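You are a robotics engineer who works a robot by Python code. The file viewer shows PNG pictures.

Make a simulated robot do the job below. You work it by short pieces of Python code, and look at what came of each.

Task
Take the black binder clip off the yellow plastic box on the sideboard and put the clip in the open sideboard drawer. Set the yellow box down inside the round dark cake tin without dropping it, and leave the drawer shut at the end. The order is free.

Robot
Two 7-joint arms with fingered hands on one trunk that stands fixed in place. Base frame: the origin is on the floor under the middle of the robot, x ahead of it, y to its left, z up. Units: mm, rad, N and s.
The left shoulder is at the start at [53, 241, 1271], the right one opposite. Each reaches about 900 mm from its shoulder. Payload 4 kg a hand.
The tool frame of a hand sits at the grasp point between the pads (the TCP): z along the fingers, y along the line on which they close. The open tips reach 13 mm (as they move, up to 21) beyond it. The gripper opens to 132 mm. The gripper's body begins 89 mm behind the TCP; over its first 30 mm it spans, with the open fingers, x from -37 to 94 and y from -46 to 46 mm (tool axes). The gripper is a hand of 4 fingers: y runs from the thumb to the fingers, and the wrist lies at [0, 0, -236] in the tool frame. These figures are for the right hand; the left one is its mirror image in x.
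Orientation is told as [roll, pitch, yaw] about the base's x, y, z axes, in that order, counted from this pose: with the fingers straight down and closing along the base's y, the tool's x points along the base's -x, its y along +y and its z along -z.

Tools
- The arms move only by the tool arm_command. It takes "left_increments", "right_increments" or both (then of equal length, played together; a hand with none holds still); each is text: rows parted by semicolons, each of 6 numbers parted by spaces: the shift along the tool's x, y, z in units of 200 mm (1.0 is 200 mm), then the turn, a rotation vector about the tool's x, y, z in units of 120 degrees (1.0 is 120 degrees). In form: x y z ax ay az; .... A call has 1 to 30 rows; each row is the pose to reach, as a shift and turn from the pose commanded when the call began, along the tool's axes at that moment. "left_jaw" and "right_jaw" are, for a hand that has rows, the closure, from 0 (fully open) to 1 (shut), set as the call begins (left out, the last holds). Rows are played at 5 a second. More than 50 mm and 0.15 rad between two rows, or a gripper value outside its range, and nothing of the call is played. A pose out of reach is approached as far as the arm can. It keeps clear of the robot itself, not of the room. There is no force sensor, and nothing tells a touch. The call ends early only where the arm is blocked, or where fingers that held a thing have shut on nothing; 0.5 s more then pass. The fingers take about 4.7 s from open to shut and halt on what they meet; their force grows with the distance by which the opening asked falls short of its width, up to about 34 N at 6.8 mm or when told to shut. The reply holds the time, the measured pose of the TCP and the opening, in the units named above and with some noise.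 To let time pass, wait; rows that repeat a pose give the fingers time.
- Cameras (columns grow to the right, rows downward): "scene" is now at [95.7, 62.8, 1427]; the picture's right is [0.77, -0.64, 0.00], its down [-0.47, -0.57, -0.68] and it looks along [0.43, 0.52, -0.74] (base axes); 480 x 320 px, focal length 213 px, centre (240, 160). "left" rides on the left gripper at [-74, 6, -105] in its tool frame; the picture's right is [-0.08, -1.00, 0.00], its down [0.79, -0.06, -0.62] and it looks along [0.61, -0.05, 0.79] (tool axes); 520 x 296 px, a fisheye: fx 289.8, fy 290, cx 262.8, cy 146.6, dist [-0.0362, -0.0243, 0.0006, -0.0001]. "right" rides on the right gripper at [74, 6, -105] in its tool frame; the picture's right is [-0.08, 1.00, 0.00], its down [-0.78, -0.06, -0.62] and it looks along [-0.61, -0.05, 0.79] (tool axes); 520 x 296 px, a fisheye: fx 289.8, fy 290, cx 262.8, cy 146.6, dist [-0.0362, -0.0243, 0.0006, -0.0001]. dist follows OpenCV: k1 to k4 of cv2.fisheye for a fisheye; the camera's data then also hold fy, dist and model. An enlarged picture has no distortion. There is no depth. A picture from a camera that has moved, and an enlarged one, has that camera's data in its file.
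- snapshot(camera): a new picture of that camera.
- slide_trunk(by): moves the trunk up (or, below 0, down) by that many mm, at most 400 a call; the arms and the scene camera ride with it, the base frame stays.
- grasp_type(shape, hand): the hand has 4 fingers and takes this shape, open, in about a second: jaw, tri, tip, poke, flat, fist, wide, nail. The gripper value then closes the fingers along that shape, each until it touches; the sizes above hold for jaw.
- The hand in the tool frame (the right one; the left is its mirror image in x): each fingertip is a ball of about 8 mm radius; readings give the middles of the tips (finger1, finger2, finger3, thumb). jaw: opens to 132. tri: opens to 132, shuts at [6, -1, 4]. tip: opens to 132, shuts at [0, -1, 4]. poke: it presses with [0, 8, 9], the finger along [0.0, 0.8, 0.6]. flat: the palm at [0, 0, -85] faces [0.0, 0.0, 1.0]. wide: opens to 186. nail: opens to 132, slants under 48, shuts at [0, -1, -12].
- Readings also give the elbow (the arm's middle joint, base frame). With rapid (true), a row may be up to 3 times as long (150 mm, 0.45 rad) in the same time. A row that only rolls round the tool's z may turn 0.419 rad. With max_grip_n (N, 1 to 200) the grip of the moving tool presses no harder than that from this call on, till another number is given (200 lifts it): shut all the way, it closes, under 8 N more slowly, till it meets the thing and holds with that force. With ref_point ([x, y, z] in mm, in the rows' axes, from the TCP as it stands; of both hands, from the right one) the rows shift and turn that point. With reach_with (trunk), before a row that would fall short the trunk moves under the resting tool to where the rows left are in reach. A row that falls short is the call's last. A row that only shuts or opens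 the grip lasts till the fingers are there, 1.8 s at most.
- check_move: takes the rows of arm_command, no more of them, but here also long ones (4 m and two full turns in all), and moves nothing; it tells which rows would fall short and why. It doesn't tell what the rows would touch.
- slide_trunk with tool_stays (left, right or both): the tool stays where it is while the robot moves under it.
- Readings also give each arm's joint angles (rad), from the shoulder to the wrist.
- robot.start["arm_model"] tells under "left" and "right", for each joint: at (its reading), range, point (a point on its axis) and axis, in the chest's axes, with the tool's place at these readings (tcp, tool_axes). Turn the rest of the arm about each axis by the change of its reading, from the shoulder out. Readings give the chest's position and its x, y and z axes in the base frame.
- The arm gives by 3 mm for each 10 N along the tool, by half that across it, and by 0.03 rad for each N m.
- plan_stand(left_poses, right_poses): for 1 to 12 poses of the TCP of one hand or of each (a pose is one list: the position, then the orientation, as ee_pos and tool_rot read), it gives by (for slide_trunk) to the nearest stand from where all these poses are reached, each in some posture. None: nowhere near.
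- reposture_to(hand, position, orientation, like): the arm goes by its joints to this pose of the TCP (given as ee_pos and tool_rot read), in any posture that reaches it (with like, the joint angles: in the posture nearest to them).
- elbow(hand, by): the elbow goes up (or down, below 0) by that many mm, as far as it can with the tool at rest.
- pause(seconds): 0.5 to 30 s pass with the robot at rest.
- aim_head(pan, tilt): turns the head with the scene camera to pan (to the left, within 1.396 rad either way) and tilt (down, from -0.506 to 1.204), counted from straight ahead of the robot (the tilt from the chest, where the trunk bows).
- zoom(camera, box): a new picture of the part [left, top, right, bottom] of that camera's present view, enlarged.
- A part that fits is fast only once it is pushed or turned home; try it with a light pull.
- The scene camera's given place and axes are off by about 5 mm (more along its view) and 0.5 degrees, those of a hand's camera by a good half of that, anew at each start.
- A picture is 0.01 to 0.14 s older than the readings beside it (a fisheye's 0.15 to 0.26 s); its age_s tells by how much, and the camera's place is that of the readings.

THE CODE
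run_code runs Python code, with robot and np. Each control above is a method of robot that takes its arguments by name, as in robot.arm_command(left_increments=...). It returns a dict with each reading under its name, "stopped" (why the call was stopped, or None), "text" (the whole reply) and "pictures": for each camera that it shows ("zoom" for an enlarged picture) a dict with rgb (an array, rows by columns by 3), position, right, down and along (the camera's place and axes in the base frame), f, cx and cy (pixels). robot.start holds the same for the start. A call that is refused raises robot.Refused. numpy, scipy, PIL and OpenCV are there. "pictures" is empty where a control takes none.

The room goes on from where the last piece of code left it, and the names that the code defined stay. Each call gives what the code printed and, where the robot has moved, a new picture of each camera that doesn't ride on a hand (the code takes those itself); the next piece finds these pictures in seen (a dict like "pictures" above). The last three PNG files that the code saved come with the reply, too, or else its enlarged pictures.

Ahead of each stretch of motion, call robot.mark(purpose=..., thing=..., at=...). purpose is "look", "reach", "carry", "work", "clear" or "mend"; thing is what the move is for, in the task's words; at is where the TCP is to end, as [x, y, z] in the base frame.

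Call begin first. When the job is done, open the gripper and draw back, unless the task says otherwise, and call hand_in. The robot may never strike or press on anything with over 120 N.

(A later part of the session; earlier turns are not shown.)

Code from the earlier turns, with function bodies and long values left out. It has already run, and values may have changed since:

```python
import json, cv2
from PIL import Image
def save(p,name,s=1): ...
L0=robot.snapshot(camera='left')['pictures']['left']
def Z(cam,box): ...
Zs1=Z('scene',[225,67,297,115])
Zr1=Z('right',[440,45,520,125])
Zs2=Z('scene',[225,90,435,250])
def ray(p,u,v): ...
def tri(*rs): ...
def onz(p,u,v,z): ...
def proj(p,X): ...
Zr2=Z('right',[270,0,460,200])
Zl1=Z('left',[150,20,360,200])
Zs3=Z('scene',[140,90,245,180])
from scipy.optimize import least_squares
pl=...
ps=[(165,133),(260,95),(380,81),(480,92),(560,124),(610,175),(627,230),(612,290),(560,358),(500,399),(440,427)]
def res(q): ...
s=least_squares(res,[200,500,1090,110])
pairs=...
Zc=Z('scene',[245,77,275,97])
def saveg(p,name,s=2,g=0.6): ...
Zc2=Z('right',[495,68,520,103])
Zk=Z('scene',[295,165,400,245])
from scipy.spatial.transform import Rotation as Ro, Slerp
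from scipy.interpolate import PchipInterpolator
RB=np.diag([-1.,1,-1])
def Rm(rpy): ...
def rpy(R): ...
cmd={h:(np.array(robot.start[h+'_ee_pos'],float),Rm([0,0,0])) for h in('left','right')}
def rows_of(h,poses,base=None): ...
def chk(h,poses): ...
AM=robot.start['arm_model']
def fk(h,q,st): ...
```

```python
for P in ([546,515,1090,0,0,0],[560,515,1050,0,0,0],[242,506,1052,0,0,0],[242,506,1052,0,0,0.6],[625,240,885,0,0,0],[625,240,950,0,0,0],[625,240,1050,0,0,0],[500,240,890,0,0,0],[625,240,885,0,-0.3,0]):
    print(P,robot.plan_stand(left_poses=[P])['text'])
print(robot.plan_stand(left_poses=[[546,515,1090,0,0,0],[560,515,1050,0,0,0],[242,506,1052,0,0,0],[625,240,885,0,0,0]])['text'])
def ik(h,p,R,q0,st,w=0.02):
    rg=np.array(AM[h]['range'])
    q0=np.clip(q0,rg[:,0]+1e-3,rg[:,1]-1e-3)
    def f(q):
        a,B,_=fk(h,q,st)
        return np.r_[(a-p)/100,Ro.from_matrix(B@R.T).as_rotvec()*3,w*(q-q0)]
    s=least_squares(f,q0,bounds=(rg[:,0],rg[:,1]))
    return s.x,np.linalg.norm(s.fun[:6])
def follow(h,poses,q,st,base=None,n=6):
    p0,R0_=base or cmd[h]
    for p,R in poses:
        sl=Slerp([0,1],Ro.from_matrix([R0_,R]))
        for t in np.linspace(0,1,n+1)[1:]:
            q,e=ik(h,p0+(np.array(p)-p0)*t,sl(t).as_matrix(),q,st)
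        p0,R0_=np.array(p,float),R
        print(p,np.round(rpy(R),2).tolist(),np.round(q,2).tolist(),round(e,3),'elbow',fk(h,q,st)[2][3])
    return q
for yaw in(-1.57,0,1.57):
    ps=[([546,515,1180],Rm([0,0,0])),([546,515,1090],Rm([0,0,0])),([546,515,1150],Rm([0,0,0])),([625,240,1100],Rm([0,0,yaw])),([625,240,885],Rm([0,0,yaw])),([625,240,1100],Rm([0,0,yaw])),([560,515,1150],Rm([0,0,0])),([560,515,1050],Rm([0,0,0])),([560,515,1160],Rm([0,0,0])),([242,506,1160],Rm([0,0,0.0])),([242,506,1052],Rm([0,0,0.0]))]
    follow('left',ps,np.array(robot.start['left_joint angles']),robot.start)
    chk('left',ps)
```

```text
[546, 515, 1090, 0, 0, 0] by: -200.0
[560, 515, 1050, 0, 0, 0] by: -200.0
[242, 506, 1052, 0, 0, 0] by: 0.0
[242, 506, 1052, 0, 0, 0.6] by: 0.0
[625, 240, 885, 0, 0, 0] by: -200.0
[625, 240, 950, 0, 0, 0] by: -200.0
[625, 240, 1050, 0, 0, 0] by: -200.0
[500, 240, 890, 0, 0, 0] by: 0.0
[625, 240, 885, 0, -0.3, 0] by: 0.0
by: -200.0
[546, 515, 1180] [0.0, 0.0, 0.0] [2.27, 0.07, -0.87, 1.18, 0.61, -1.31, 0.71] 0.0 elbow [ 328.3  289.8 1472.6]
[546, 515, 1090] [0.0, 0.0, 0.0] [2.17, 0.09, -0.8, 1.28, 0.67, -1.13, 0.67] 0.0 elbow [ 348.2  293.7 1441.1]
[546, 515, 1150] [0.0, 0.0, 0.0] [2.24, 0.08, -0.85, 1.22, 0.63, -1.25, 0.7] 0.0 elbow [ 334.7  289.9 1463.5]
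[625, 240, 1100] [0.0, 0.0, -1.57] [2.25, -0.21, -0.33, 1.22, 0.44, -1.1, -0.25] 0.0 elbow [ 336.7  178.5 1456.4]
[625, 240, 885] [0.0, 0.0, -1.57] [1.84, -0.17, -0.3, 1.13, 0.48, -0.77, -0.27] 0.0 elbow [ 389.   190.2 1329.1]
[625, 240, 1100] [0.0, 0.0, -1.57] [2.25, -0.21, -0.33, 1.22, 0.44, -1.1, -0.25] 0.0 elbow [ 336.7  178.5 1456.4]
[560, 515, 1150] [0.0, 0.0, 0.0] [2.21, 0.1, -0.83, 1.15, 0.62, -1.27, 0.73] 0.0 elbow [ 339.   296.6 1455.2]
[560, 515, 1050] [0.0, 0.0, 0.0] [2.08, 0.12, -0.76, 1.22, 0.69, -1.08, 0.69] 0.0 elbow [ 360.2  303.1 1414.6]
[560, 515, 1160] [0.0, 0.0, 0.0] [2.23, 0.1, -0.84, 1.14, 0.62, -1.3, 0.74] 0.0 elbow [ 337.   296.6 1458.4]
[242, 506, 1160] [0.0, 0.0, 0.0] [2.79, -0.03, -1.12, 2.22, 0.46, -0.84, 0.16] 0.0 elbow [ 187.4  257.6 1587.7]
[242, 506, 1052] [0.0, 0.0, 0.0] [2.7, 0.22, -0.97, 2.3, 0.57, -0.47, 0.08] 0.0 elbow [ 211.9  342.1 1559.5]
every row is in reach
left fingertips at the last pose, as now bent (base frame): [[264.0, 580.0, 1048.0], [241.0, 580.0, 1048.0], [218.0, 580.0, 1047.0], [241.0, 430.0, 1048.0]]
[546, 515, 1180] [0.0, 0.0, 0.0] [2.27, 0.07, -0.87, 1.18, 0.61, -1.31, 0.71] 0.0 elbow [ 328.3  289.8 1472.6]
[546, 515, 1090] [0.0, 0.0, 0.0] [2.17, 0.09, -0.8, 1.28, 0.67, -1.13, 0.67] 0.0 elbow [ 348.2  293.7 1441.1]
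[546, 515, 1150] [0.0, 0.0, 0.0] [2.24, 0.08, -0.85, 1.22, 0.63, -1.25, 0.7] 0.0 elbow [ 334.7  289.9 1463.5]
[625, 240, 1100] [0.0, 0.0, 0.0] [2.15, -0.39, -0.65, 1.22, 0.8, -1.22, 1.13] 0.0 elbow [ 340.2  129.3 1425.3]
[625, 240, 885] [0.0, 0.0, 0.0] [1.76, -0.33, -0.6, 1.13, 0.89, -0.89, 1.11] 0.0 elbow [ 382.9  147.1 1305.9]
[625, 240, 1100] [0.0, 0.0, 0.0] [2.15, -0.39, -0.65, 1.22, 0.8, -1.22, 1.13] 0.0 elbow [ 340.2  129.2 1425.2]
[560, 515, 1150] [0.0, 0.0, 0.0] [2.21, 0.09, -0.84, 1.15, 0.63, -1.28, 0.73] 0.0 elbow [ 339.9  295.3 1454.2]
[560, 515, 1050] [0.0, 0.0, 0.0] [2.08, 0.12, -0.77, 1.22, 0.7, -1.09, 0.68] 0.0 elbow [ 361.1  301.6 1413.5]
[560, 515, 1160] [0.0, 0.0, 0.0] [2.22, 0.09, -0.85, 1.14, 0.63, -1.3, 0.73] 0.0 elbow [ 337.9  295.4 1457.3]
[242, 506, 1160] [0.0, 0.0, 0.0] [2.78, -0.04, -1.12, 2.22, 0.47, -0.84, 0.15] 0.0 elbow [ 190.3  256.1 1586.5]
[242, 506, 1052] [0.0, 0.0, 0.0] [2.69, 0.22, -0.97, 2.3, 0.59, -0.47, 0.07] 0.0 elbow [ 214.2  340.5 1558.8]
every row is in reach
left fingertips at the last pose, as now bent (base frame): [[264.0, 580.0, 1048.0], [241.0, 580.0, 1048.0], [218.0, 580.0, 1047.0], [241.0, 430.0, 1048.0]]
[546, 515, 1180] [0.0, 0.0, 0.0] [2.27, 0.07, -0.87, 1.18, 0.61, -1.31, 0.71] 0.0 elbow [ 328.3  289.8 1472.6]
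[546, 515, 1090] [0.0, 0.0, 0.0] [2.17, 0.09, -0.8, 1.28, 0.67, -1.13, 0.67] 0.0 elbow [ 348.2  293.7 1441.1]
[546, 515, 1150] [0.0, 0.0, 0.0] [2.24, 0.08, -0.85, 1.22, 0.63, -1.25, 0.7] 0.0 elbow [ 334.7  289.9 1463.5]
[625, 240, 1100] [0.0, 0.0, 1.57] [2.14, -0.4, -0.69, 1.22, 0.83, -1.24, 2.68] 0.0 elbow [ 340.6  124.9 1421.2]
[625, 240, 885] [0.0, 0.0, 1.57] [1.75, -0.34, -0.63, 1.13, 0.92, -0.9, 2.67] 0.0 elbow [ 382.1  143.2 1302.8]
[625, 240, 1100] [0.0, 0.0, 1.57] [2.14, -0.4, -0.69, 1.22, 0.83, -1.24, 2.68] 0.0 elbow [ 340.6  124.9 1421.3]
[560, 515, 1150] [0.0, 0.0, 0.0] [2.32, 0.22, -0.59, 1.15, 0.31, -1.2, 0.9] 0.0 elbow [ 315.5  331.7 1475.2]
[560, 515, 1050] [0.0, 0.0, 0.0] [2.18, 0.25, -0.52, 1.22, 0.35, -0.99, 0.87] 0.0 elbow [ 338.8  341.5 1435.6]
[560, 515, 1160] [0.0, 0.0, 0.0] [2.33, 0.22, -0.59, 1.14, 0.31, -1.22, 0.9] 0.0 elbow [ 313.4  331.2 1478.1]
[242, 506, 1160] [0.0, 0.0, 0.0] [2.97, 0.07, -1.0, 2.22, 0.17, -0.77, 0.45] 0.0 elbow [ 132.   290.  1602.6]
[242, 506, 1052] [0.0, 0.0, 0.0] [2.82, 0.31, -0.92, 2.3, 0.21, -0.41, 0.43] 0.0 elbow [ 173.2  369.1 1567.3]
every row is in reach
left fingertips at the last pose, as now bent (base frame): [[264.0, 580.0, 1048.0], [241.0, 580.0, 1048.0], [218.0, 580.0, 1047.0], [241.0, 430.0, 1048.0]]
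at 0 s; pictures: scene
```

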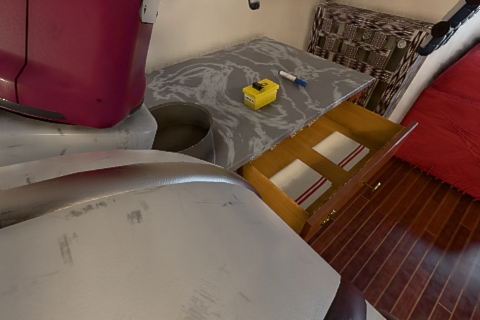

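```python
def show(r,hs=('left','right')):
    print('t',r['time'],'stopped',r['stopped'],'chest',r.get('chest position'))
    for h in hs:
        print(h,r[h+'_ee_pos'],r[h+'_tool_rot'],'gap',r[h+'_finger_gap'],r[h+'_fingertips'],'\n   q',r[h+'_joint angles'],'elbow',r[h+'_elbow'])
def path(h,wps,n=None,vmax=38,wmax=0.12,base=None):
    """smooth path through waypoints (pos,R), eased at both ends"""
    p0,R0_=base or cmd[h]
    P=np.array([p0]+[np.array(w[0],float) for w in wps])
    RV=np.array([np.zeros(3)]+[Ro.from_matrix(w[1]@R0_.T).as_rotvec() for w in wps])
    seg=np.maximum(np.linalg.norm(np.diff(P,axis=0),axis=1)/vmax,np.linalg.norm(np.diff(RV,axis=0),axis=1)/wmax)+1e-6
    s=np.r_[0,np.cumsum(seg)]
    fp=PchipInterpolator(s,P);fr=PchipInterpolator(s,RV)
    u=np.linspace(0,s[-1],600)
    d=np.maximum(np.linalg.norm(np.diff(fp(u),axis=0),axis=1)/vmax,np.linalg.norm(np.diff(fr(u),axis=0),axis=1)/wmax)+1e-9
    L=np.r_[0,np.cumsum(d)]
    if n is None: n=int(np.ceil(L[-1]))+3
    k=np.arange(n);v=np.minimum(1,np.minimum((k+1)/3.5,(n-k)/4.0));t=np.cumsum(v)/v.sum()
    uu=np.interp(t*L[-1],L,u)
    return [(fp(x),Ro.from_rotvec(fr(x)).as_matrix()@R0_) for x in uu]
def play(left=None,right=None,**kw):
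    global last
    a=dict(kw)
    if left is not None:a['left_increments']=rows_of('left',left)
    if right is not None:a['right_increments']=rows_of('right',right)
    r=robot.arm_command(**a);last=r
    for h,ps in(('left',left),('right',right)):
        if ps is not None:
            cmd[h]=(np.array(ps[-1][0],float),ps[-1][1]) if not r['stopped'] else (np.array(r[h+'_ee_pos'],float),Rm(r[h+'_tool_rot']))
    show(r,[h for h,ps in(('left',left),('right',right)) if ps is not None])
    if r['stopped']:print(r['text'])
    return r
robot.mark(purpose='reach',thing='black binder clip',at=[546,516,1092])
r=robot.grasp_type(shape='tip',hand='left');show(r,['left'])
ps=path('left',[([525,510,1220],Rm([0,0,-0.01])),([546,516,1140],Rm([0,0,-0.01]))],n=12)
r=play(left=ps,left_jaw=0.6)
print(r['text'])
L1=robot.snapshot(camera='left')['pictures']['left'];save(L1,'l1.png',2)
Zs4=Z('scene',[215,45,305,115]);saveg(Zs4,'a.png')
```

```text
t 0.9 stopped None chest [33.4, 0.1, 1270.9]
left [418.3, 481.2, 1330.8] [0.0, 0.0, 0.0] gap 131.9 [[-23.3, 100.5, -9.6], [-0.8, 73.7, 4.6], [24.0, 100.3, -9.3], [-0.1, -75.9, 3.1]] 
   q [2.663, -0.12, -1.009, 1.482, 0.471, -1.489, 0.595] elbow [228.5, 223.7, 1568.1]
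t 3.8 stopped None chest [33.3, -0.1, 1271.0]
left [546.0, 515.9, 1141.2] [0.0, 0.004, -0.009] gap 51.6 [[-23.7, 101.1, -10.1], [-0.6, 34.1, 5.1], [22.4, 100.8, -11.7], [0.8, -36.3, 3.2]] 
   q [2.231, 0.086, -0.831, 1.223, 0.623, -1.23, 0.691] elbow [335.4, 292.2, 1456.2]
time: 3.8
left_ee_pos: [546.0, 515.9, 1141.2]
left_tool_rot: [0.0, 0.004, -0.009]
left_finger_gap: 51.6
left_shape: tip
left_fingertips: [[-23.7, 101.1, -10.1], [-0.6, 34.1, 5.1], [22.4, 100.8, -11.7], [0.8, -36.3, 3.2]]
left_joint angles: [2.231, 0.086, -0.831, 1.223, 0.623, -1.23, 0.691]
left_elbow: [335.4, 292.2, 1456.2]
right_ee_pos: [458.4, 51.4, 1331.1]
right_tool_rot: [-0.002, 0.0, 0.001]
right_finger_gap: 132.2
right_shape: jaw
right_fingertips: [[22.6, 73.7, 4.8], [0.1, 73.6, 5.3], [-22.8, 74.2, 5.5], [-0.9, -75.5, 4.0]]
right_joint angles: [2.609, -0.101, 0.904, 1.187, -0.36, -1.531, -0.702]
right_elbow: [244.0, -184.0, 1549.4]
left joints allow a turn about the tool's z of: [4.538, -2.443]
trunk travel left (down, up): [-282.0, 69.0]
chest position: [33.3, -0.1, 1271.0]
chest axes: [[1.0, 0.0, -0.0098], [0.0, 1.0, 0.0002], [0.0098, -0.0002, 1.0]]
head pan, tilt: [0.878, 0.829]
at 4 s; pictures: scene, l1.png, a.png
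```

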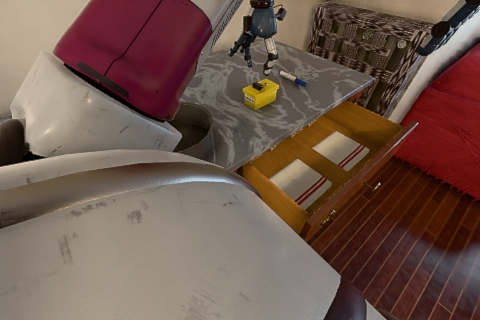

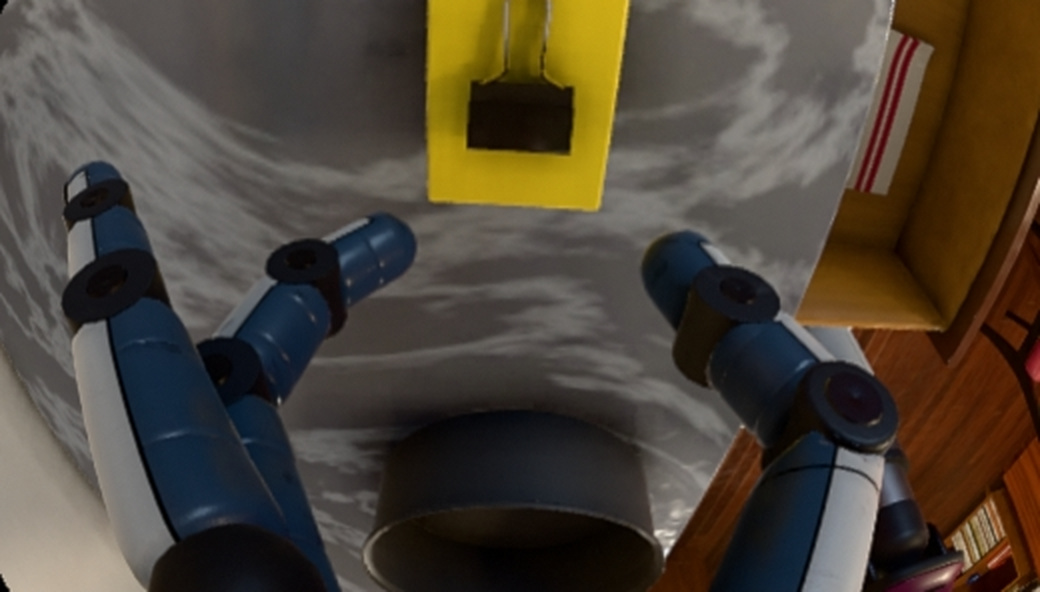

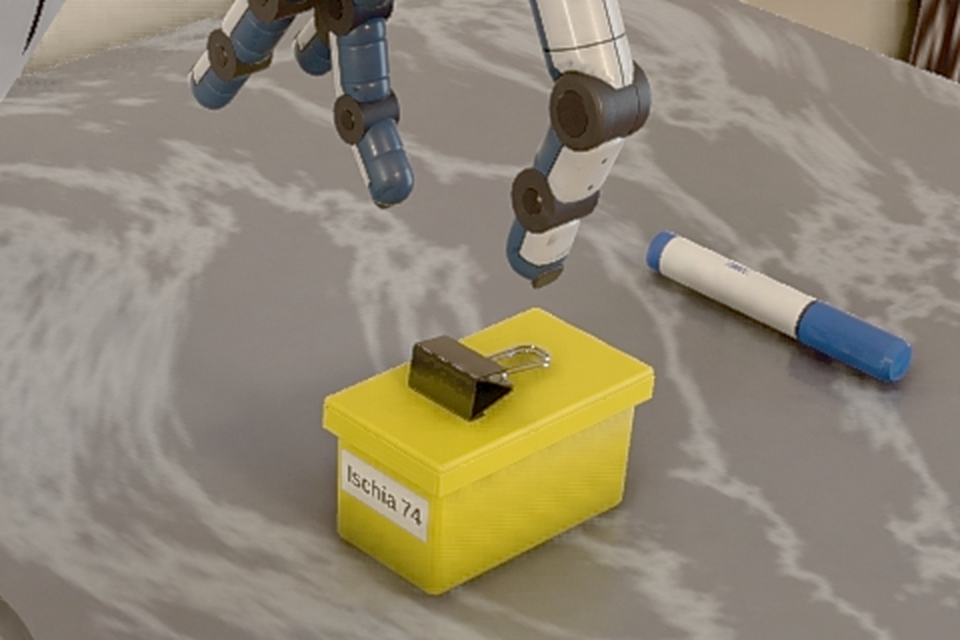

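```python
Zl2=Z('left',[185,0,355,150]);saveg(Zl2,'a.png')
R1=robot.snapshot(camera='right')['pictures']['right'];save(R1,'r1.png',2)
def tips(r,h): return np.array(r[h+'_ee_pos'])+np.array(r[h+'_fingertips'])@Rm(r[h+'_tool_rot']).T
T=tips(last,'left');print(T)
print(proj(Zs4,T)*2);print(proj(Zl2,T)*2)
print(proj(Zl2,[[509.2,484.5,1072],[510.5,546.8,1071],[538.5,499.3,1089],[538.3,531.6,1089],[556,498.4,1080]])*2)
```

```text
[[ 570.6  616.8 1151.2]
 [ 546.9  550.  1136.1]
 [ 524.6  616.9 1153. ]
 [ 544.9  479.6 1138. ]]
[[330.9  65.9]
 [404.2 190.2]
 [229.2  94. ]
 [546.5 260.4]]
[[-1034.4   587.5]
 [   73.9   823.9]
 [ -753.8  1114. ]
 [  893.3   902.8]]
[[689.  825.4]
 [224.  785.9]
 [616.2 683.9]
 [331.2 667.8]
 [638.2 504.6]]
at 4 s; pictures: a.png, r1.png
```

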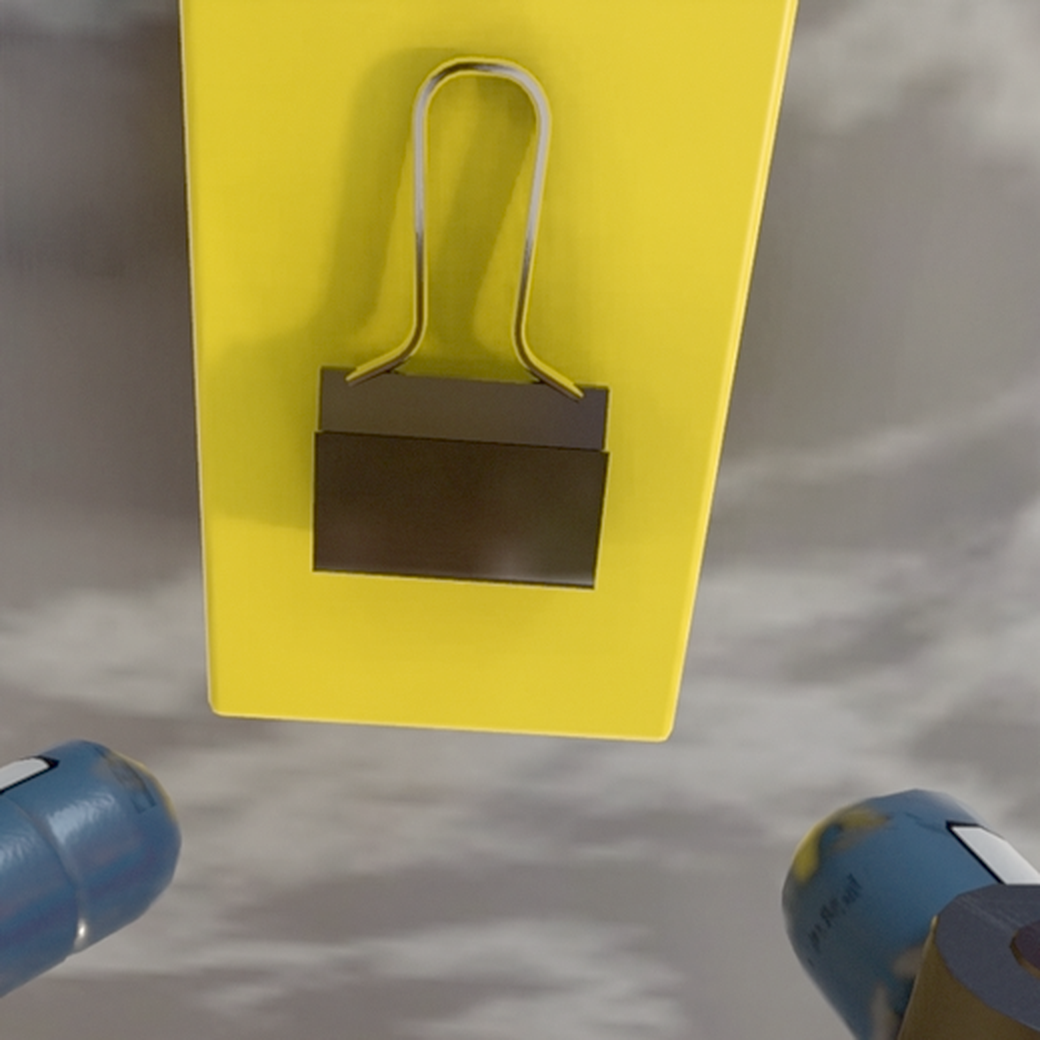

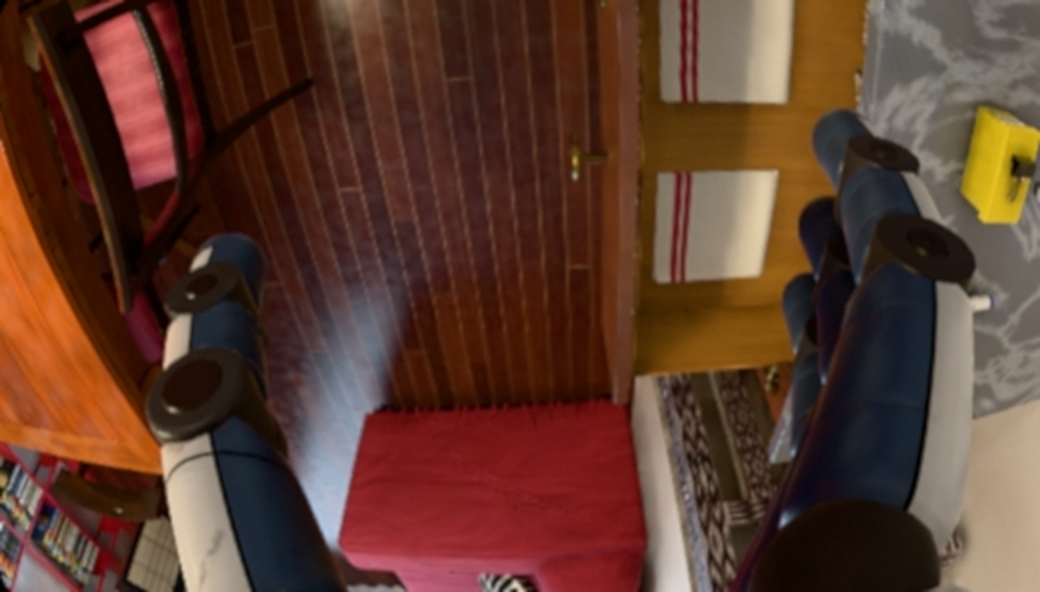

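```python
Zl3=Z('left',[60,0,470,296]);Zs5=Z('scene',[190,35,385,175]);Zr3=Z('right',[420,0,520,120])
def rect(p,z,xr=(250,800),yr=(340,760),s=1.0):
    xs=np.arange(xr[0],xr[1],1/s);ys=np.arange(yr[1],yr[0],-1/s)
    G=np.stack(np.meshgrid(xs,ys),-1).reshape(-1,2);G=np.c_[G,np.full(len(G),z)]
    uv=proj(p,G).reshape(len(ys),len(xs),2).astype(np.float32)-0.5
    return cv2.remap(np.asarray(p['rgb']).astype(np.uint8),uv[...,0],uv[...,1],cv2.INTER_LINEAR)
ims=[rect(p,1021) for p in(Zl1,Zl3,Zs5,Zr3)]
Image.fromarray(np.vstack([np.hstack(ims[:2]),np.hstack(ims[2:])])).save('a.png')
for k,a,b,c in [('A',(408,394),(703,396),(672,742)),('B',(240,292),(951,381),(210,714)),('ctn',(462,259),(751,526),(595,588)),('ctf',(369,209),(879,515),(313,571)),('ct2n',(505,245),(712,577),(608,452)),('ct2f',(415,195),(831,569),(315,432)),('mouth',(516,272),(670,578),(609,388))]:
    print(k,*tri(ray(Zs1,a[0]/2,a[1]/2),ray(Zr1,b[0]/2,b[1]/2),ray(Zl2,c[0]/2,c[1]/2)),tri(ray(Zr1,b[0]/2,b[1]/2),ray(Zl2,c[0]/2,c[1]/2)))
```

```text
A [ 514.4  489.4 1066.1] [3.2707178770797025, 3.5162802276639167, 4.052744469478687] (array([ 513.8,  488.5, 1063.3]), [3.128937738437689, 3.128937738437798])
B [ 514.8  551.2 1065.9] [2.8365184462837525, 2.762934550002106, 3.642506673696632] (array([ 514.2,  551.1, 1063.3]), [2.6876064960487835, 2.6876064960486756])
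ctn [ 544.   504.3 1084. ] [3.005094155375799, 3.4335977009635523, 3.850229500284617] (array([ 543.5,  503.7, 1081.2]), [3.0558681914979067, 3.0558681914980896])
ctf [ 543.5  536.4 1083.6] [3.2587171219347133, 3.263164455944665, 4.106317134008011] (array([ 543.1,  536.1, 1080.6]), [3.0764734524124684, 3.076473452412698])
ct2n [ 558.8  504.8 1082.7] [2.659901267928244, 3.573210941939811, 4.163861599901028] (array([ 558.6,  504.2, 1080.3]), [3.4647495839488296, 3.4647495839487])
ct2f [ 558.8  536.4 1082.4] [3.0758744212843343, 3.2828623170943843, 4.115375779802624] (array([ 558.6,  536.1, 1079.5]), [3.1712386239495407, 3.17123862394943])
mouth [ 562.8  504.5 1074.2] [2.8170147804195276, 3.927854898498496, 4.117229993603083] (array([ 562.5,  504. , 1071.3]), [3.526646976352435, 3.526646976352536])
at 4 s; pictures: a.png
```

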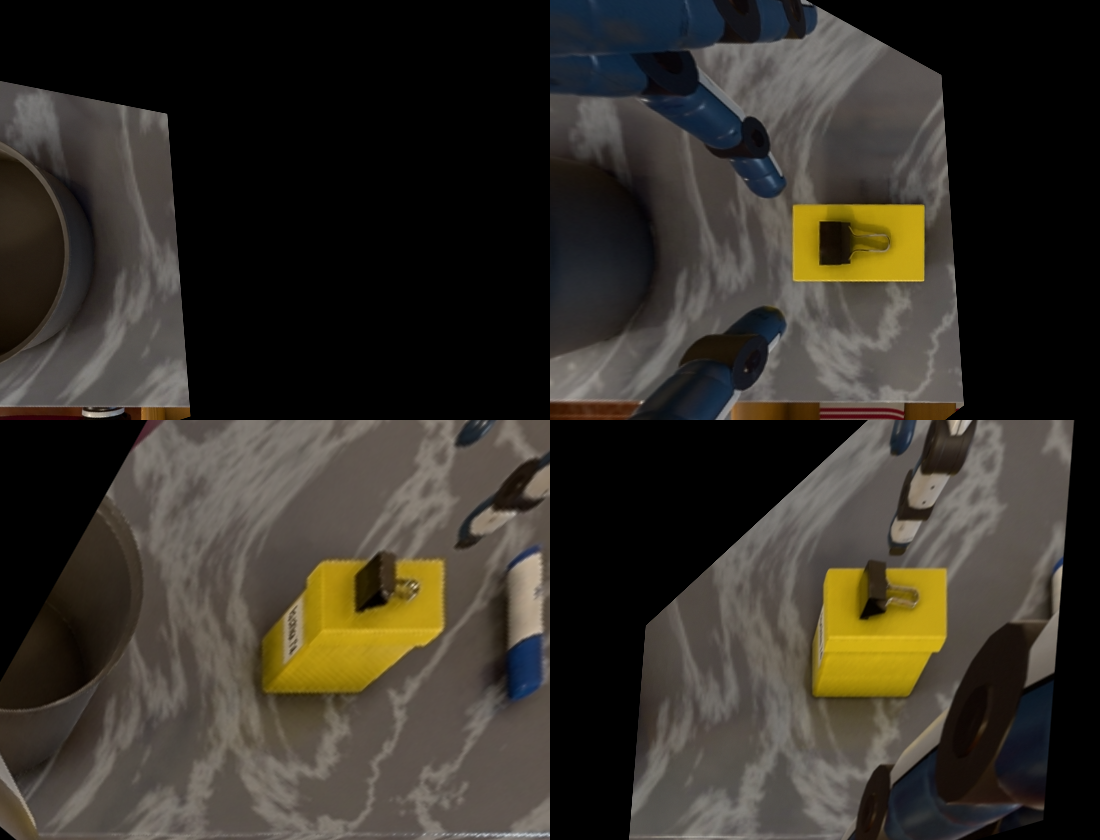

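```python
print(proj(Zr3,T)*2)
saveg(Zr3,'a.png',2)
Zs6=Z('scene',[238,55,283,85]);saveg(Zs6,'b.png');print(proj(Zs6,T)*2)
Zr4=Z('right',[490,30,520,110]);saveg(Zr4,'c.png');print(proj(Zr4,T)*2)
rs=[robot.snapshot(camera='left') for i in range(8)]
print(rs[0].keys())
```

```text
[[1102.   846.9]
 [ 900.1  777.6]
 [1265.6  715.4]
 [ 692.7  789.4]]
[[ 121.1  -59.5]
 [ 292.3  230.5]
 [-116.1    6.3]
 [ 624.3  394.5]]
[[1493.4  998. ]
 [1067.1  851.8]
 [1838.6  720.4]
 [ 629.4  876.5]]
dict_keys(['stopped', 'text', 'taken', 'pictures'])
at 4 s; pictures: a.png, b.png, c.png
```

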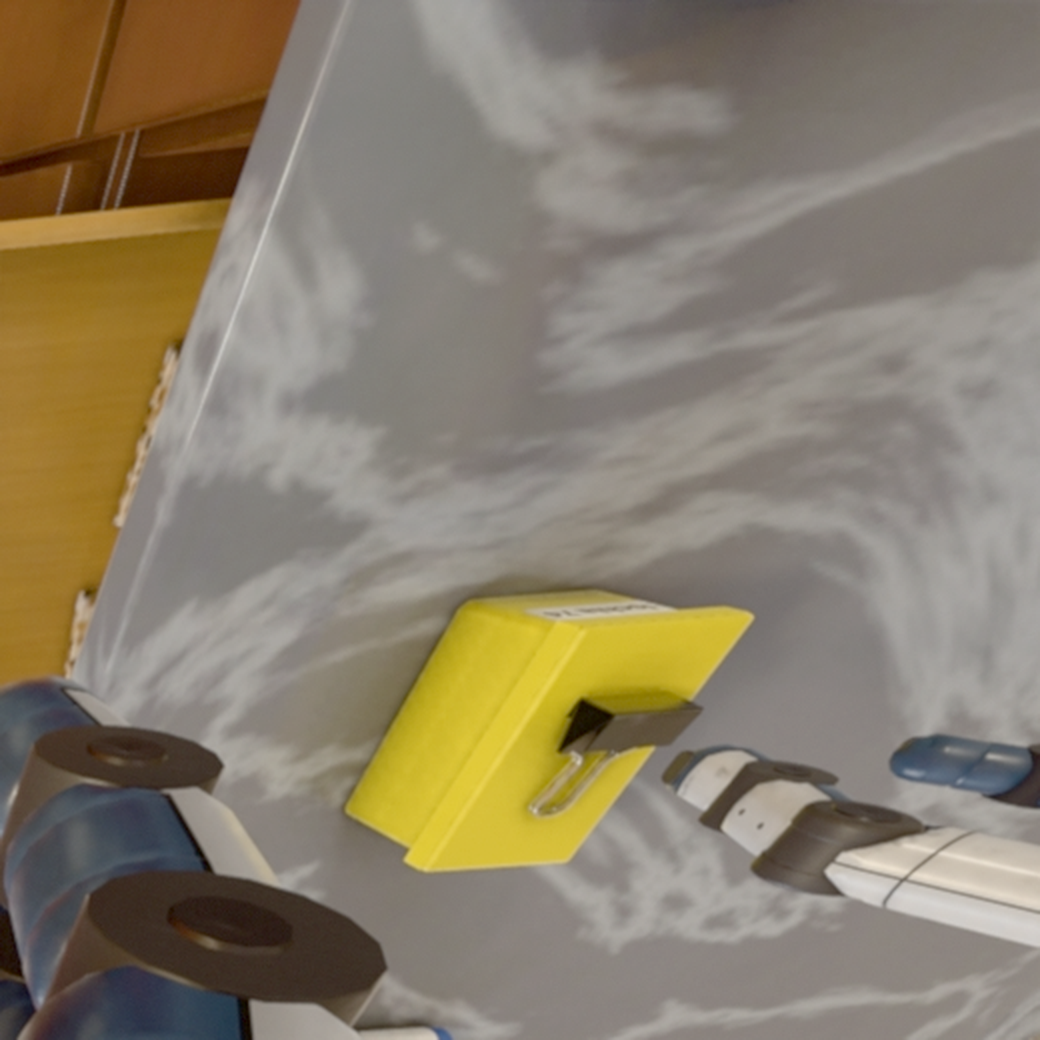

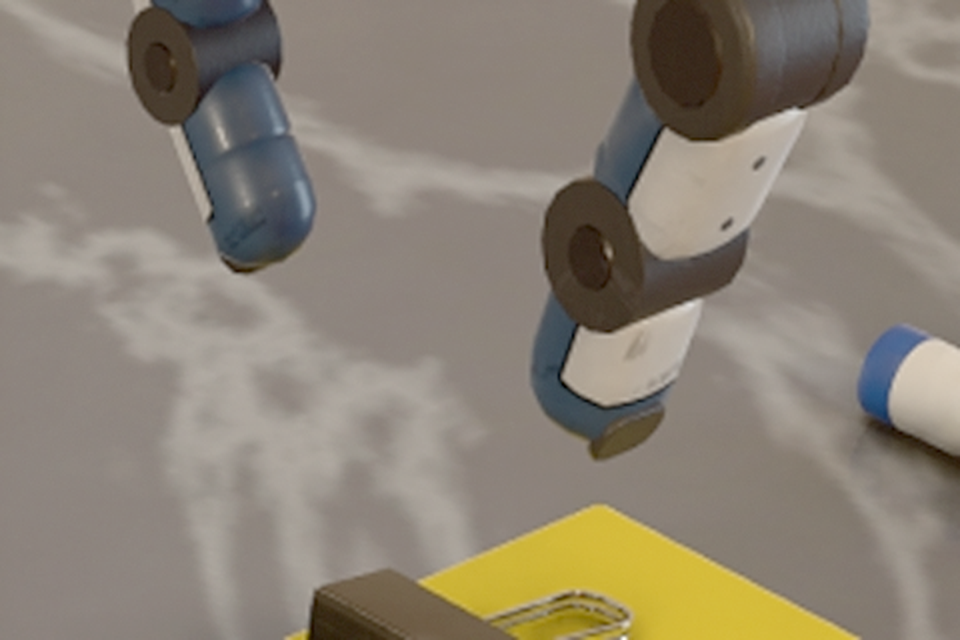

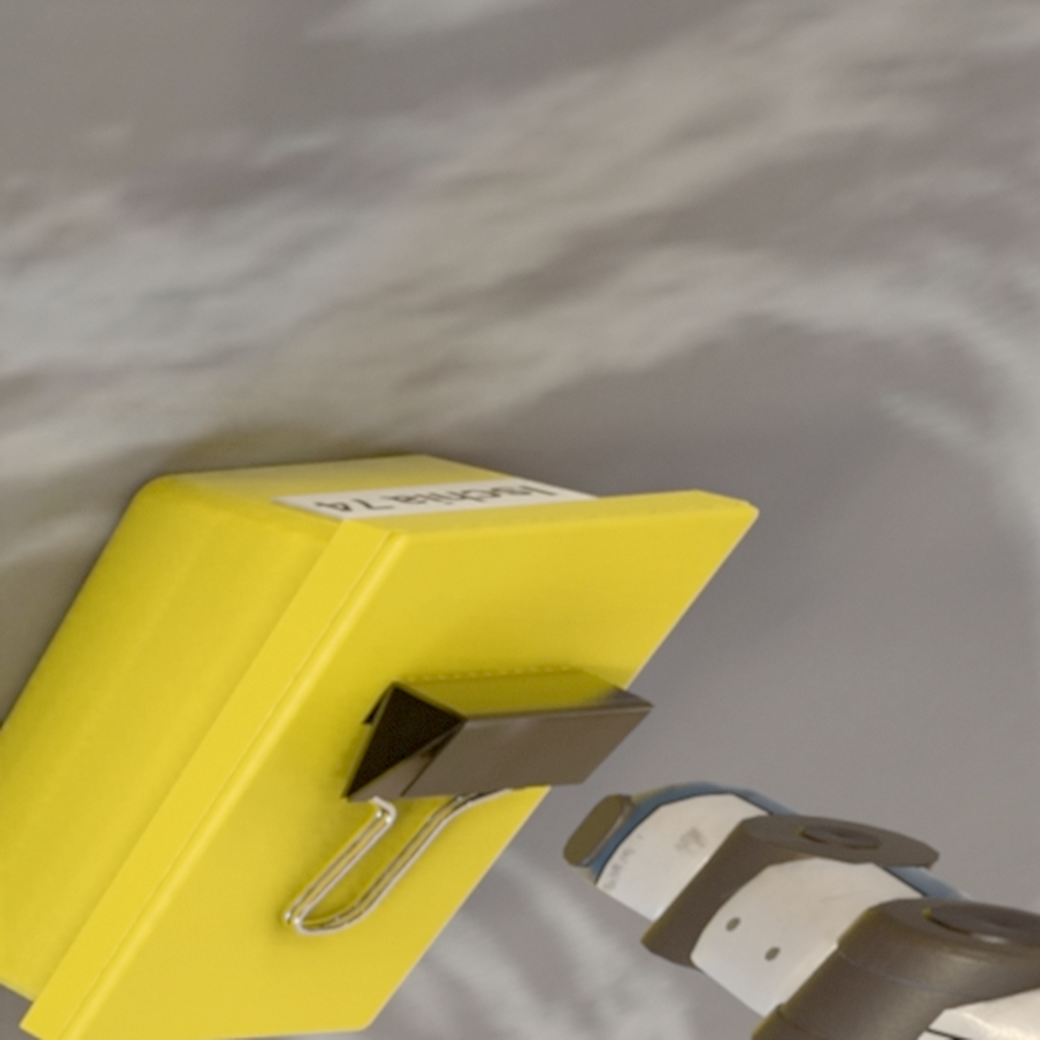

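```python
def hp(im):
    g=cv2.cvtColor(im,cv2.COLOR_RGB2GRAY).astype(np.float32)
    return cv2.GaussianBlur(g,(0,0),1.5)-cv2.GaussianBlur(g,(0,0),12)
def okmask(im):
    hsv=cv2.cvtColor(im,cv2.COLOR_RGB2HSV)
    return (hsv[...,2]>45)&(hsv[...,1]<95)
zz=1014;XR=(250,800);YR=(340,760)
views=[('left',Zl3),('left',Zl1),('scene',Zs5),('right',Zr3),('left',L0)]
ims=[rect(p,zz) for _,p in views];H=[hp(i) for i in ims];M=[okmask(i) for i in ims]
tracks=[];w=20;sr=16
for yy in range(40,385,18):
    for xx in range(40,510,18):
        if M[0][yy-w:yy+w,xx-w:xx+w].mean()<0.999 or H[0][yy-w:yy+w,xx-w:xx+w].std()<3: continue
        tp=H[0][yy-w:yy+w,xx-w:xx+w]
        gx,gy=np.gradient(tp);ev=np.linalg.eigvalsh([[np.sum(gx*gx),np.sum(gx*gy)],[np.sum(gx*gy),np.sum(gy*gy)]])
        if ev[0]/ev[1]<0.15: continue
        obs=[('left',Zl3,proj(Zl3,[XR[0]+xx,YR[1]-yy,zz])[0])]
        for k in(1,2,3,4):
            if M[k][yy-w:yy+w,xx-w:xx+w].mean()<0.999: continue
            c=cv2.matchTemplate(H[k][yy-w-sr:yy+w+sr,xx-w-sr:xx+w+sr],tp,cv2.TM_CCOEFF_NORMED)
            j,i=np.unravel_index(c.argmax(),c.shape)
            if c.max()<0.85 or min(i,j)==0 or i>=c.shape[1]-1 or j>=c.shape[0]-1: continue
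            di=0.5*(c[j,i-1]-c[j,i+1])/(c[j,i-1]-2*c[j,i]+c[j,i+1]);dj=0.5*(c[j-1,i]-c[j+1,i])/(c[j-1,i]-2*c[j,i]+c[j+1,i])
            obs.append((views[k][0],views[k][1],proj(views[k][1],[XR[0]+xx+i+di-sr,YR[1]-(yy+j+dj-sr),zz])[0]))
        if len(obs)>1: tracks.append((np.array([XR[0]+xx,YR[1]-yy,zz],float),obs))
print(len(tracks),[sum(any(o[1] is v[1] for o in t[1]) for t in tracks) for v in views])
def adj(p,c):
    B=np.array([p['right'],p['down'],p['along']]).T
    B2=B@Ro.from_rotvec(c[3:]).as_matrix()
    q=dict(p);q['position']=p['position']+B@c[:3];q['right'],q['down'],q['along']=B2.T
    return q
h2=lambda a:np.array(a)/2
named={}
for k,a,b,c in [('A',(408,394),(703,396),(672,742)),('B',(240,292),(951,381),(210,714)),('ctn',(462,259),(751,526),(595,588)),('ctf',(369,209),(879,515),(313,571)),('ct2n',(505,245),(712,577),(608,452)),('ct2f',(415,195),(831,569),(315,432)),('mouth',(516,272),(670,578),(609,388))]:
    named[k]=[('scene',Zs1,h2(a)),('right',Zr1,h2(b)),('left',Zl2,h2(c))]
for k,a,b in [('C',(547,155),(686,737)),('D',(719,246),(476,750)),('Abot',(402,574),(535,360)),('Dbot',(674,437),(362,661)),('cbn',(452,320),(702,501))]:
    named[k]=[('scene',Zs1,h2(a)),('right',Zr1,h2(b))]
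for k,a,b in [('dot1',(727,225),(733,924)),('dot2',(759,163),(772,954))]:
    named[k]=[('scene',Zs6,h2(a)),('right',Zr4,h2(b))]
for k,(a,b) in pairs.items():
    if k!='side far top front':named[k]=[('scene',Zs2,h2(a)),('right',Zr2,h2(b))]
known=[(T[1],[('scene',Zs6,h2((263,214))),('right',Zr3,h2((922,760))),('left',Zl2,h2((92,828)))]),(T[3],[('scene',Zs6,h2((597,381))),('right',Zr3,h2((712,778))),('left',Zl2,h2((890,897)))])]
def camdir(p,uv):
    o,d=ray(p,*uv);B=np.array([p['right'],p['down'],p['along']]).T
    return o,B,np.linalg.solve(B,d)
CI={'scene':0,'right':1,'left':2}
def prep(obs): return [(CI[c],)+camdir(p,uv) for c,p,uv in obs]
def solve_ba(tracks,named,known,x0=None):
    tr=[prep(o) for _,o in tracks];nm=[prep(o) for o in named.values()];kn=[(X,prep(o)) for X,o in known]
    def f(x):
        cs=x[:18].reshape(3,6);Rs=[Ro.from_rotvec(c[3:]/1000).as_matrix() for c in cs];z=x[18]
        def rr(ob):
            out=[]
            for i,o,B,d in ob:
                dd=B@Rs[i]@d;out.append((o+B@cs[i,:3],dd/np.linalg.norm(dd)))
            return out
        r=list((cs/np.array([[4,4,7,7,7,7],[2.2,2.2,3.5,4,4,4],[2.2,2.2,3.5,4,4,4]])).ravel())
        for ob in tr:
            P=np.array([o+d*(z-o[2])/d[2] for o,d in rr(ob)])[:,:2]
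            r+=list(((P-P.mean(0))/1.2).ravel())
        for ob in nm:
            R_=rr(ob);X,_=tri(*R_)
            for o,d in R_: r+=list(np.cross(X-o,d)/0.7)
        for X,ob in kn:
            for o,d in rr(ob): r+=list(np.cross(X-o,d)/1.0)
        return np.array(r)
    s=least_squares(f,np.r_[np.zeros(18),1014] if x0 is None else x0,loss='soft_l1')
    print(s.x[:18].reshape(3,6),s.x[18],'cost',s.cost,len(s.fun),'sd z',np.sqrt(np.linalg.inv(s.jac.T@s.jac)[18,18]))
    return s.x
xb=solve_ba(tracks,named,known)
def A(p,c): 
    v=xb[:18].reshape(3,6)[CI[c]].copy();v[3:]/=1000;return adj(p,v)
def triA(obs): return tri(*[ray(A(p,c),*uv) for c,p,uv in obs])
for k,o in named.items():
    X,e=triA(o);print(k,X,np.array(e))
for X,o in known: print(X,triA(o)[0])
```

```text
46 [46, 3, 41, 17, 2]
[[ 2.1  3.1  2.8  1.4  0.9  5.5]
 [-3.7  2.6  0.  -0.3 -3.3  5.8]
 [-1.2  0.2 -2.4 -4.4  1.   4.4]] 1010.8894414280115 cost 32.77338793420795 437 sd z 1.0479671915008222
A [ 516.8  487.9 1065.3] [0.6 0.5 0.1]
B [ 517.7  550.1 1065.4] [0.2 0.3 0.5]
ctn [ 546.7  502.9 1082.9] [0.3 0.4 0.1]
ctf [ 546.5  535.3 1082.7] [0.3 0.3 0. ]
ct2n [ 561.6  503.4 1081.4] [0.1 0.2 0.3]
ct2f [ 561.9  535.3 1081.2] [0.3 0.2 0.1]
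mouth [ 565.6  503.1 1072.7] [0.4 0.5 0.3]
C [ 623.   549.7 1066.5] [0. 0.]
D [ 622.9  488.2 1065.8] [0.3 0.3]
Abot [ 519.8  489.8 1013.8] [0. 0.]
Dbot [ 616.9  489.5 1013.7] [0.2 0.2]
cbn [ 545.   503.1 1067.8] [0.2 0.2]
dot1 [ 544.4  458.9 1165.4] [0.9 0.9]
dot2 [ 544.4  454.7 1174.7] [0.9 0.9]
t1 far back [588.4 330.5 862. ] [1.3 1.3]
t1 far front [592.9 187.5 851.6] [0.8 0.8]
t2 near back [680.2 332.4 855.4] [0. 0.]
t2 near front [678.7 182.5 855.7] [0.9 0.9]
t2 far back [826.9 328.1 864. ] [1.2 1.2]
t2 far front [837.2 187.5 853.7] [0.5 0.5]
front top far outer [920.6 119.2 979.2] [0.5 0.5]
front top far inner [919.3 134.2 981.2] [0.6 0.6]
knob2 far [653.8  84.4 910.9] [0.6 0.6]
knob2 near [610.2  85.5 895.1] [0.4 0.4]
knob2 root [638.1 121.6 892. ] [0.9 0.9]
knob1 far [476.5 119.1 905.5] [0.6 0.6]
knob1 near [417.9 118.7 899.8] [0.4 0.4]
[ 546.9  550.  1136.1] [ 546.5  549.9 1136.1]
[ 544.9  479.6 1138. ] [ 545.3  480.  1137.7]
at 4 s; pictures: none, as the robot has not moved
```

```python
robot.mark(purpose='reach',thing='black binder clip',at=[554,519,1081])
Rg=Rm([0,0,0])
ps=path('left',[([553,518.8,1108],Rg),([554,519.2,1080.5],Rg)],n=6)
r=play(left=ps,left_jaw=0.66)
Zl4=Z('left',[185,40,355,190]);saveg(Zl4,'a.png')
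Zs7=Z('scene',[232,65,292,105]);saveg(Zs7,'b.png')
Zr5=Z('right',[490,30,520,110]);saveg(Zr5,'c.png')
```

```text
t 5.3 stopped None chest [33.5, 0.2, 1270.9]
left [553.0, 519.4, 1080.7] [-0.001, 0.006, -0.001] gap 45.2 [[-23.5, 101.7, -10.1], [-0.1, 30.1, 5.0], [23.7, 100.8, -10.2], [0.3, -32.4, 3.0]] 
   q [2.14, 0.119, -0.778, 1.222, 0.651, -1.131, 0.693] elbow [349.4, 299.5, 1432.0]
at 5 s; pictures: scene, a.png, b.png, c.png
```

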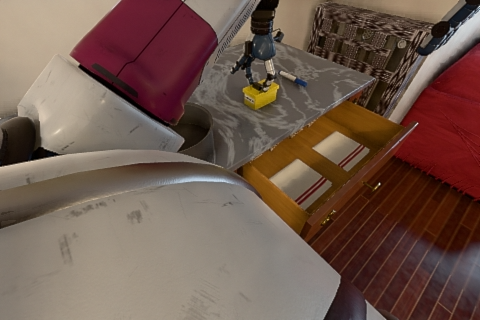

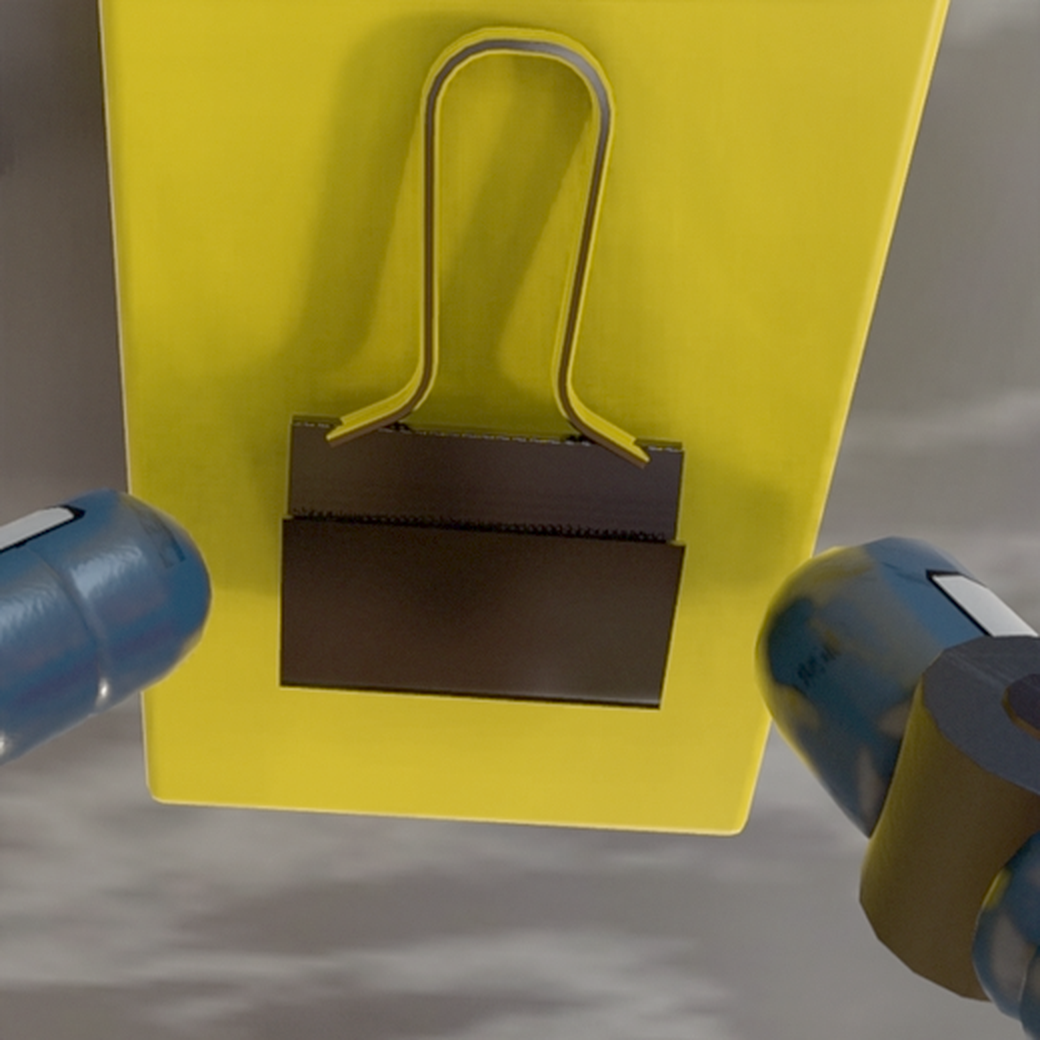

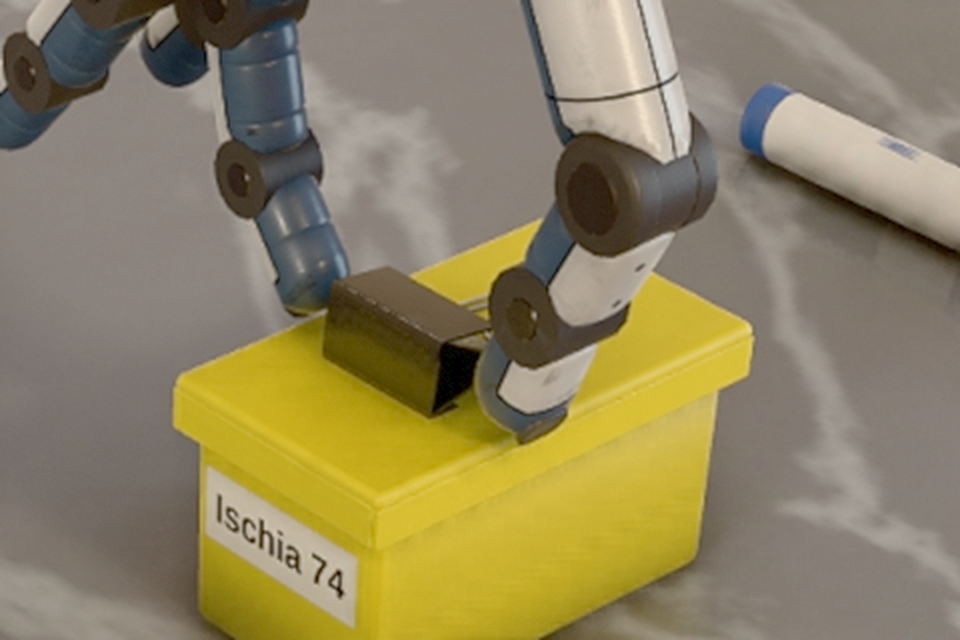

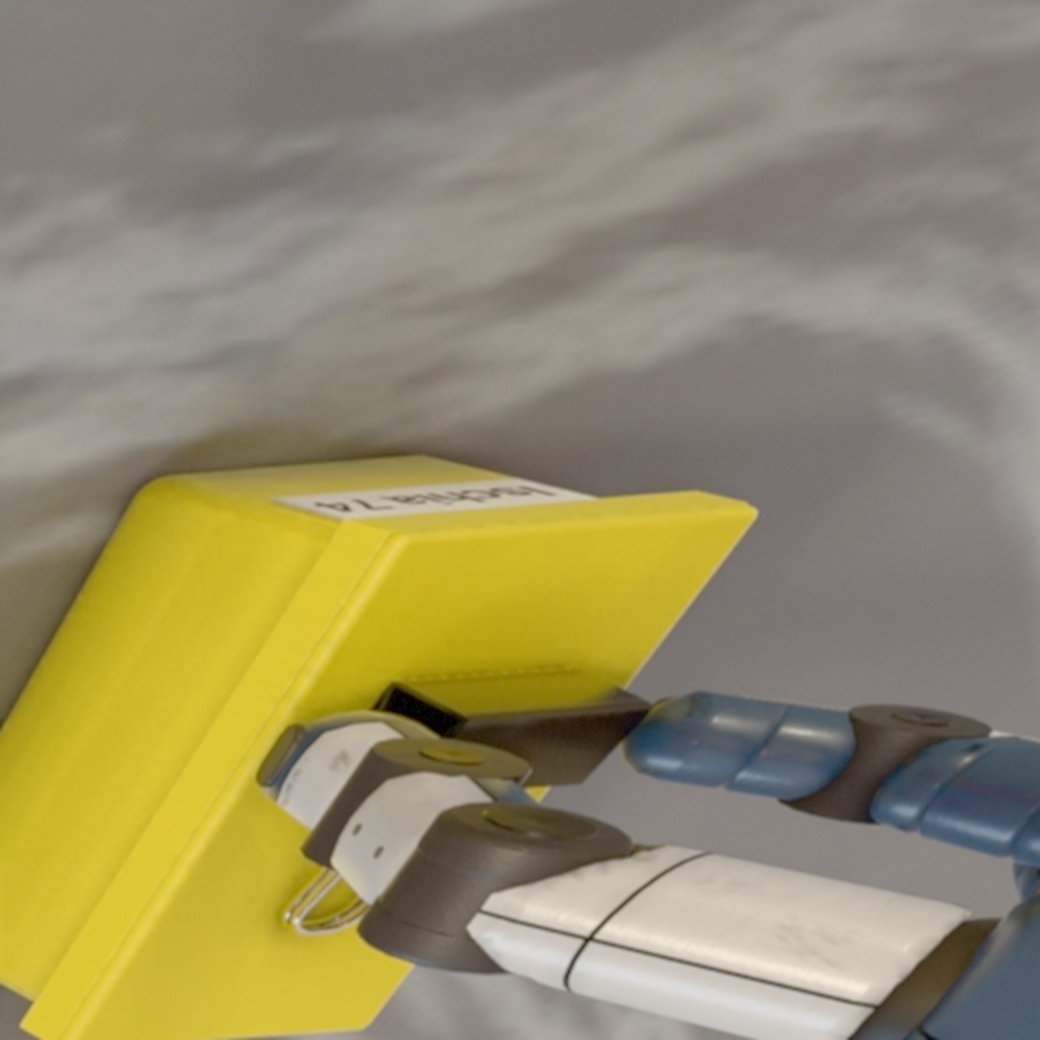

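```python
r=play(left=[cmd['left']],left_jaw=1.0,max_grip_n=8)
print(r['text'])
Zl5=Z('left',[185,40,355,190]);saveg(Zl5,'a.png')
Zs7=Z('scene',[232,65,292,105]);saveg(Zs7,'b.png')
Zl6=Z('left',[380,0,520,220]);saveg(Zl6,'c.png')
```

```text
t 6.9 stopped None chest [33.3, 0.1, 1270.9]
left [553.0, 519.2, 1081.1] [-0.001, 0.004, -0.001] gap 28.2 [[-22.9, 91.0, -3.1], [0.5, 21.1, 4.9], [23.2, 90.7, -2.8], [0.4, -23.7, 2.7]] 
   q [2.14, 0.119, -0.778, 1.222, 0.653, -1.131, 0.693] elbow [349.4, 299.5, 1432.0]
time: 6.9
left_ee_pos: [553.0, 519.2, 1081.1]
left_tool_rot: [-0.001, 0.004, -0.001]
left_finger_gap: 28.2
left_shape: tip
left_fingertips: [[-22.9, 91.0, -3.1], [0.5, 21.1, 4.9], [23.2, 90.7, -2.8], [0.4, -23.7, 2.7]]
left_joint angles: [2.14, 0.119, -0.778, 1.222, 0.653, -1.131, 0.693]
left_elbow: [349.4, 299.5, 1432.0]
right_ee_pos: [458.4, 51.6, 1331.1]
right_tool_rot: [-0.002, 0.0, 0.001]
right_finger_gap: 132.2
right_shape: jaw
right_fingertips: [[22.6, 73.7, 4.8], [0.1, 73.6, 5.3], [-22.8, 74.2, 5.5], [-0.9, -75.5, 4.0]]
right_joint angles: [2.609, -0.101, 0.904, 1.187, -0.36, -1.531, -0.702]
right_elbow: [244.0, -184.0, 1549.4]
left joints allow a turn about the tool's z of: [4.538, -2.443]
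trunk travel left (down, up): [-282.0, 69.0]
chest position: [33.3, 0.1, 1270.9]
chest axes: [[1.0, 0.0, -0.0098], [0.0, 1.0, 0.0], [0.0098, 0.0, 1.0]]
head pan, tilt: [0.878, 0.829]
at 7 s; pictures: scene, a.png, b.png, c.png
```

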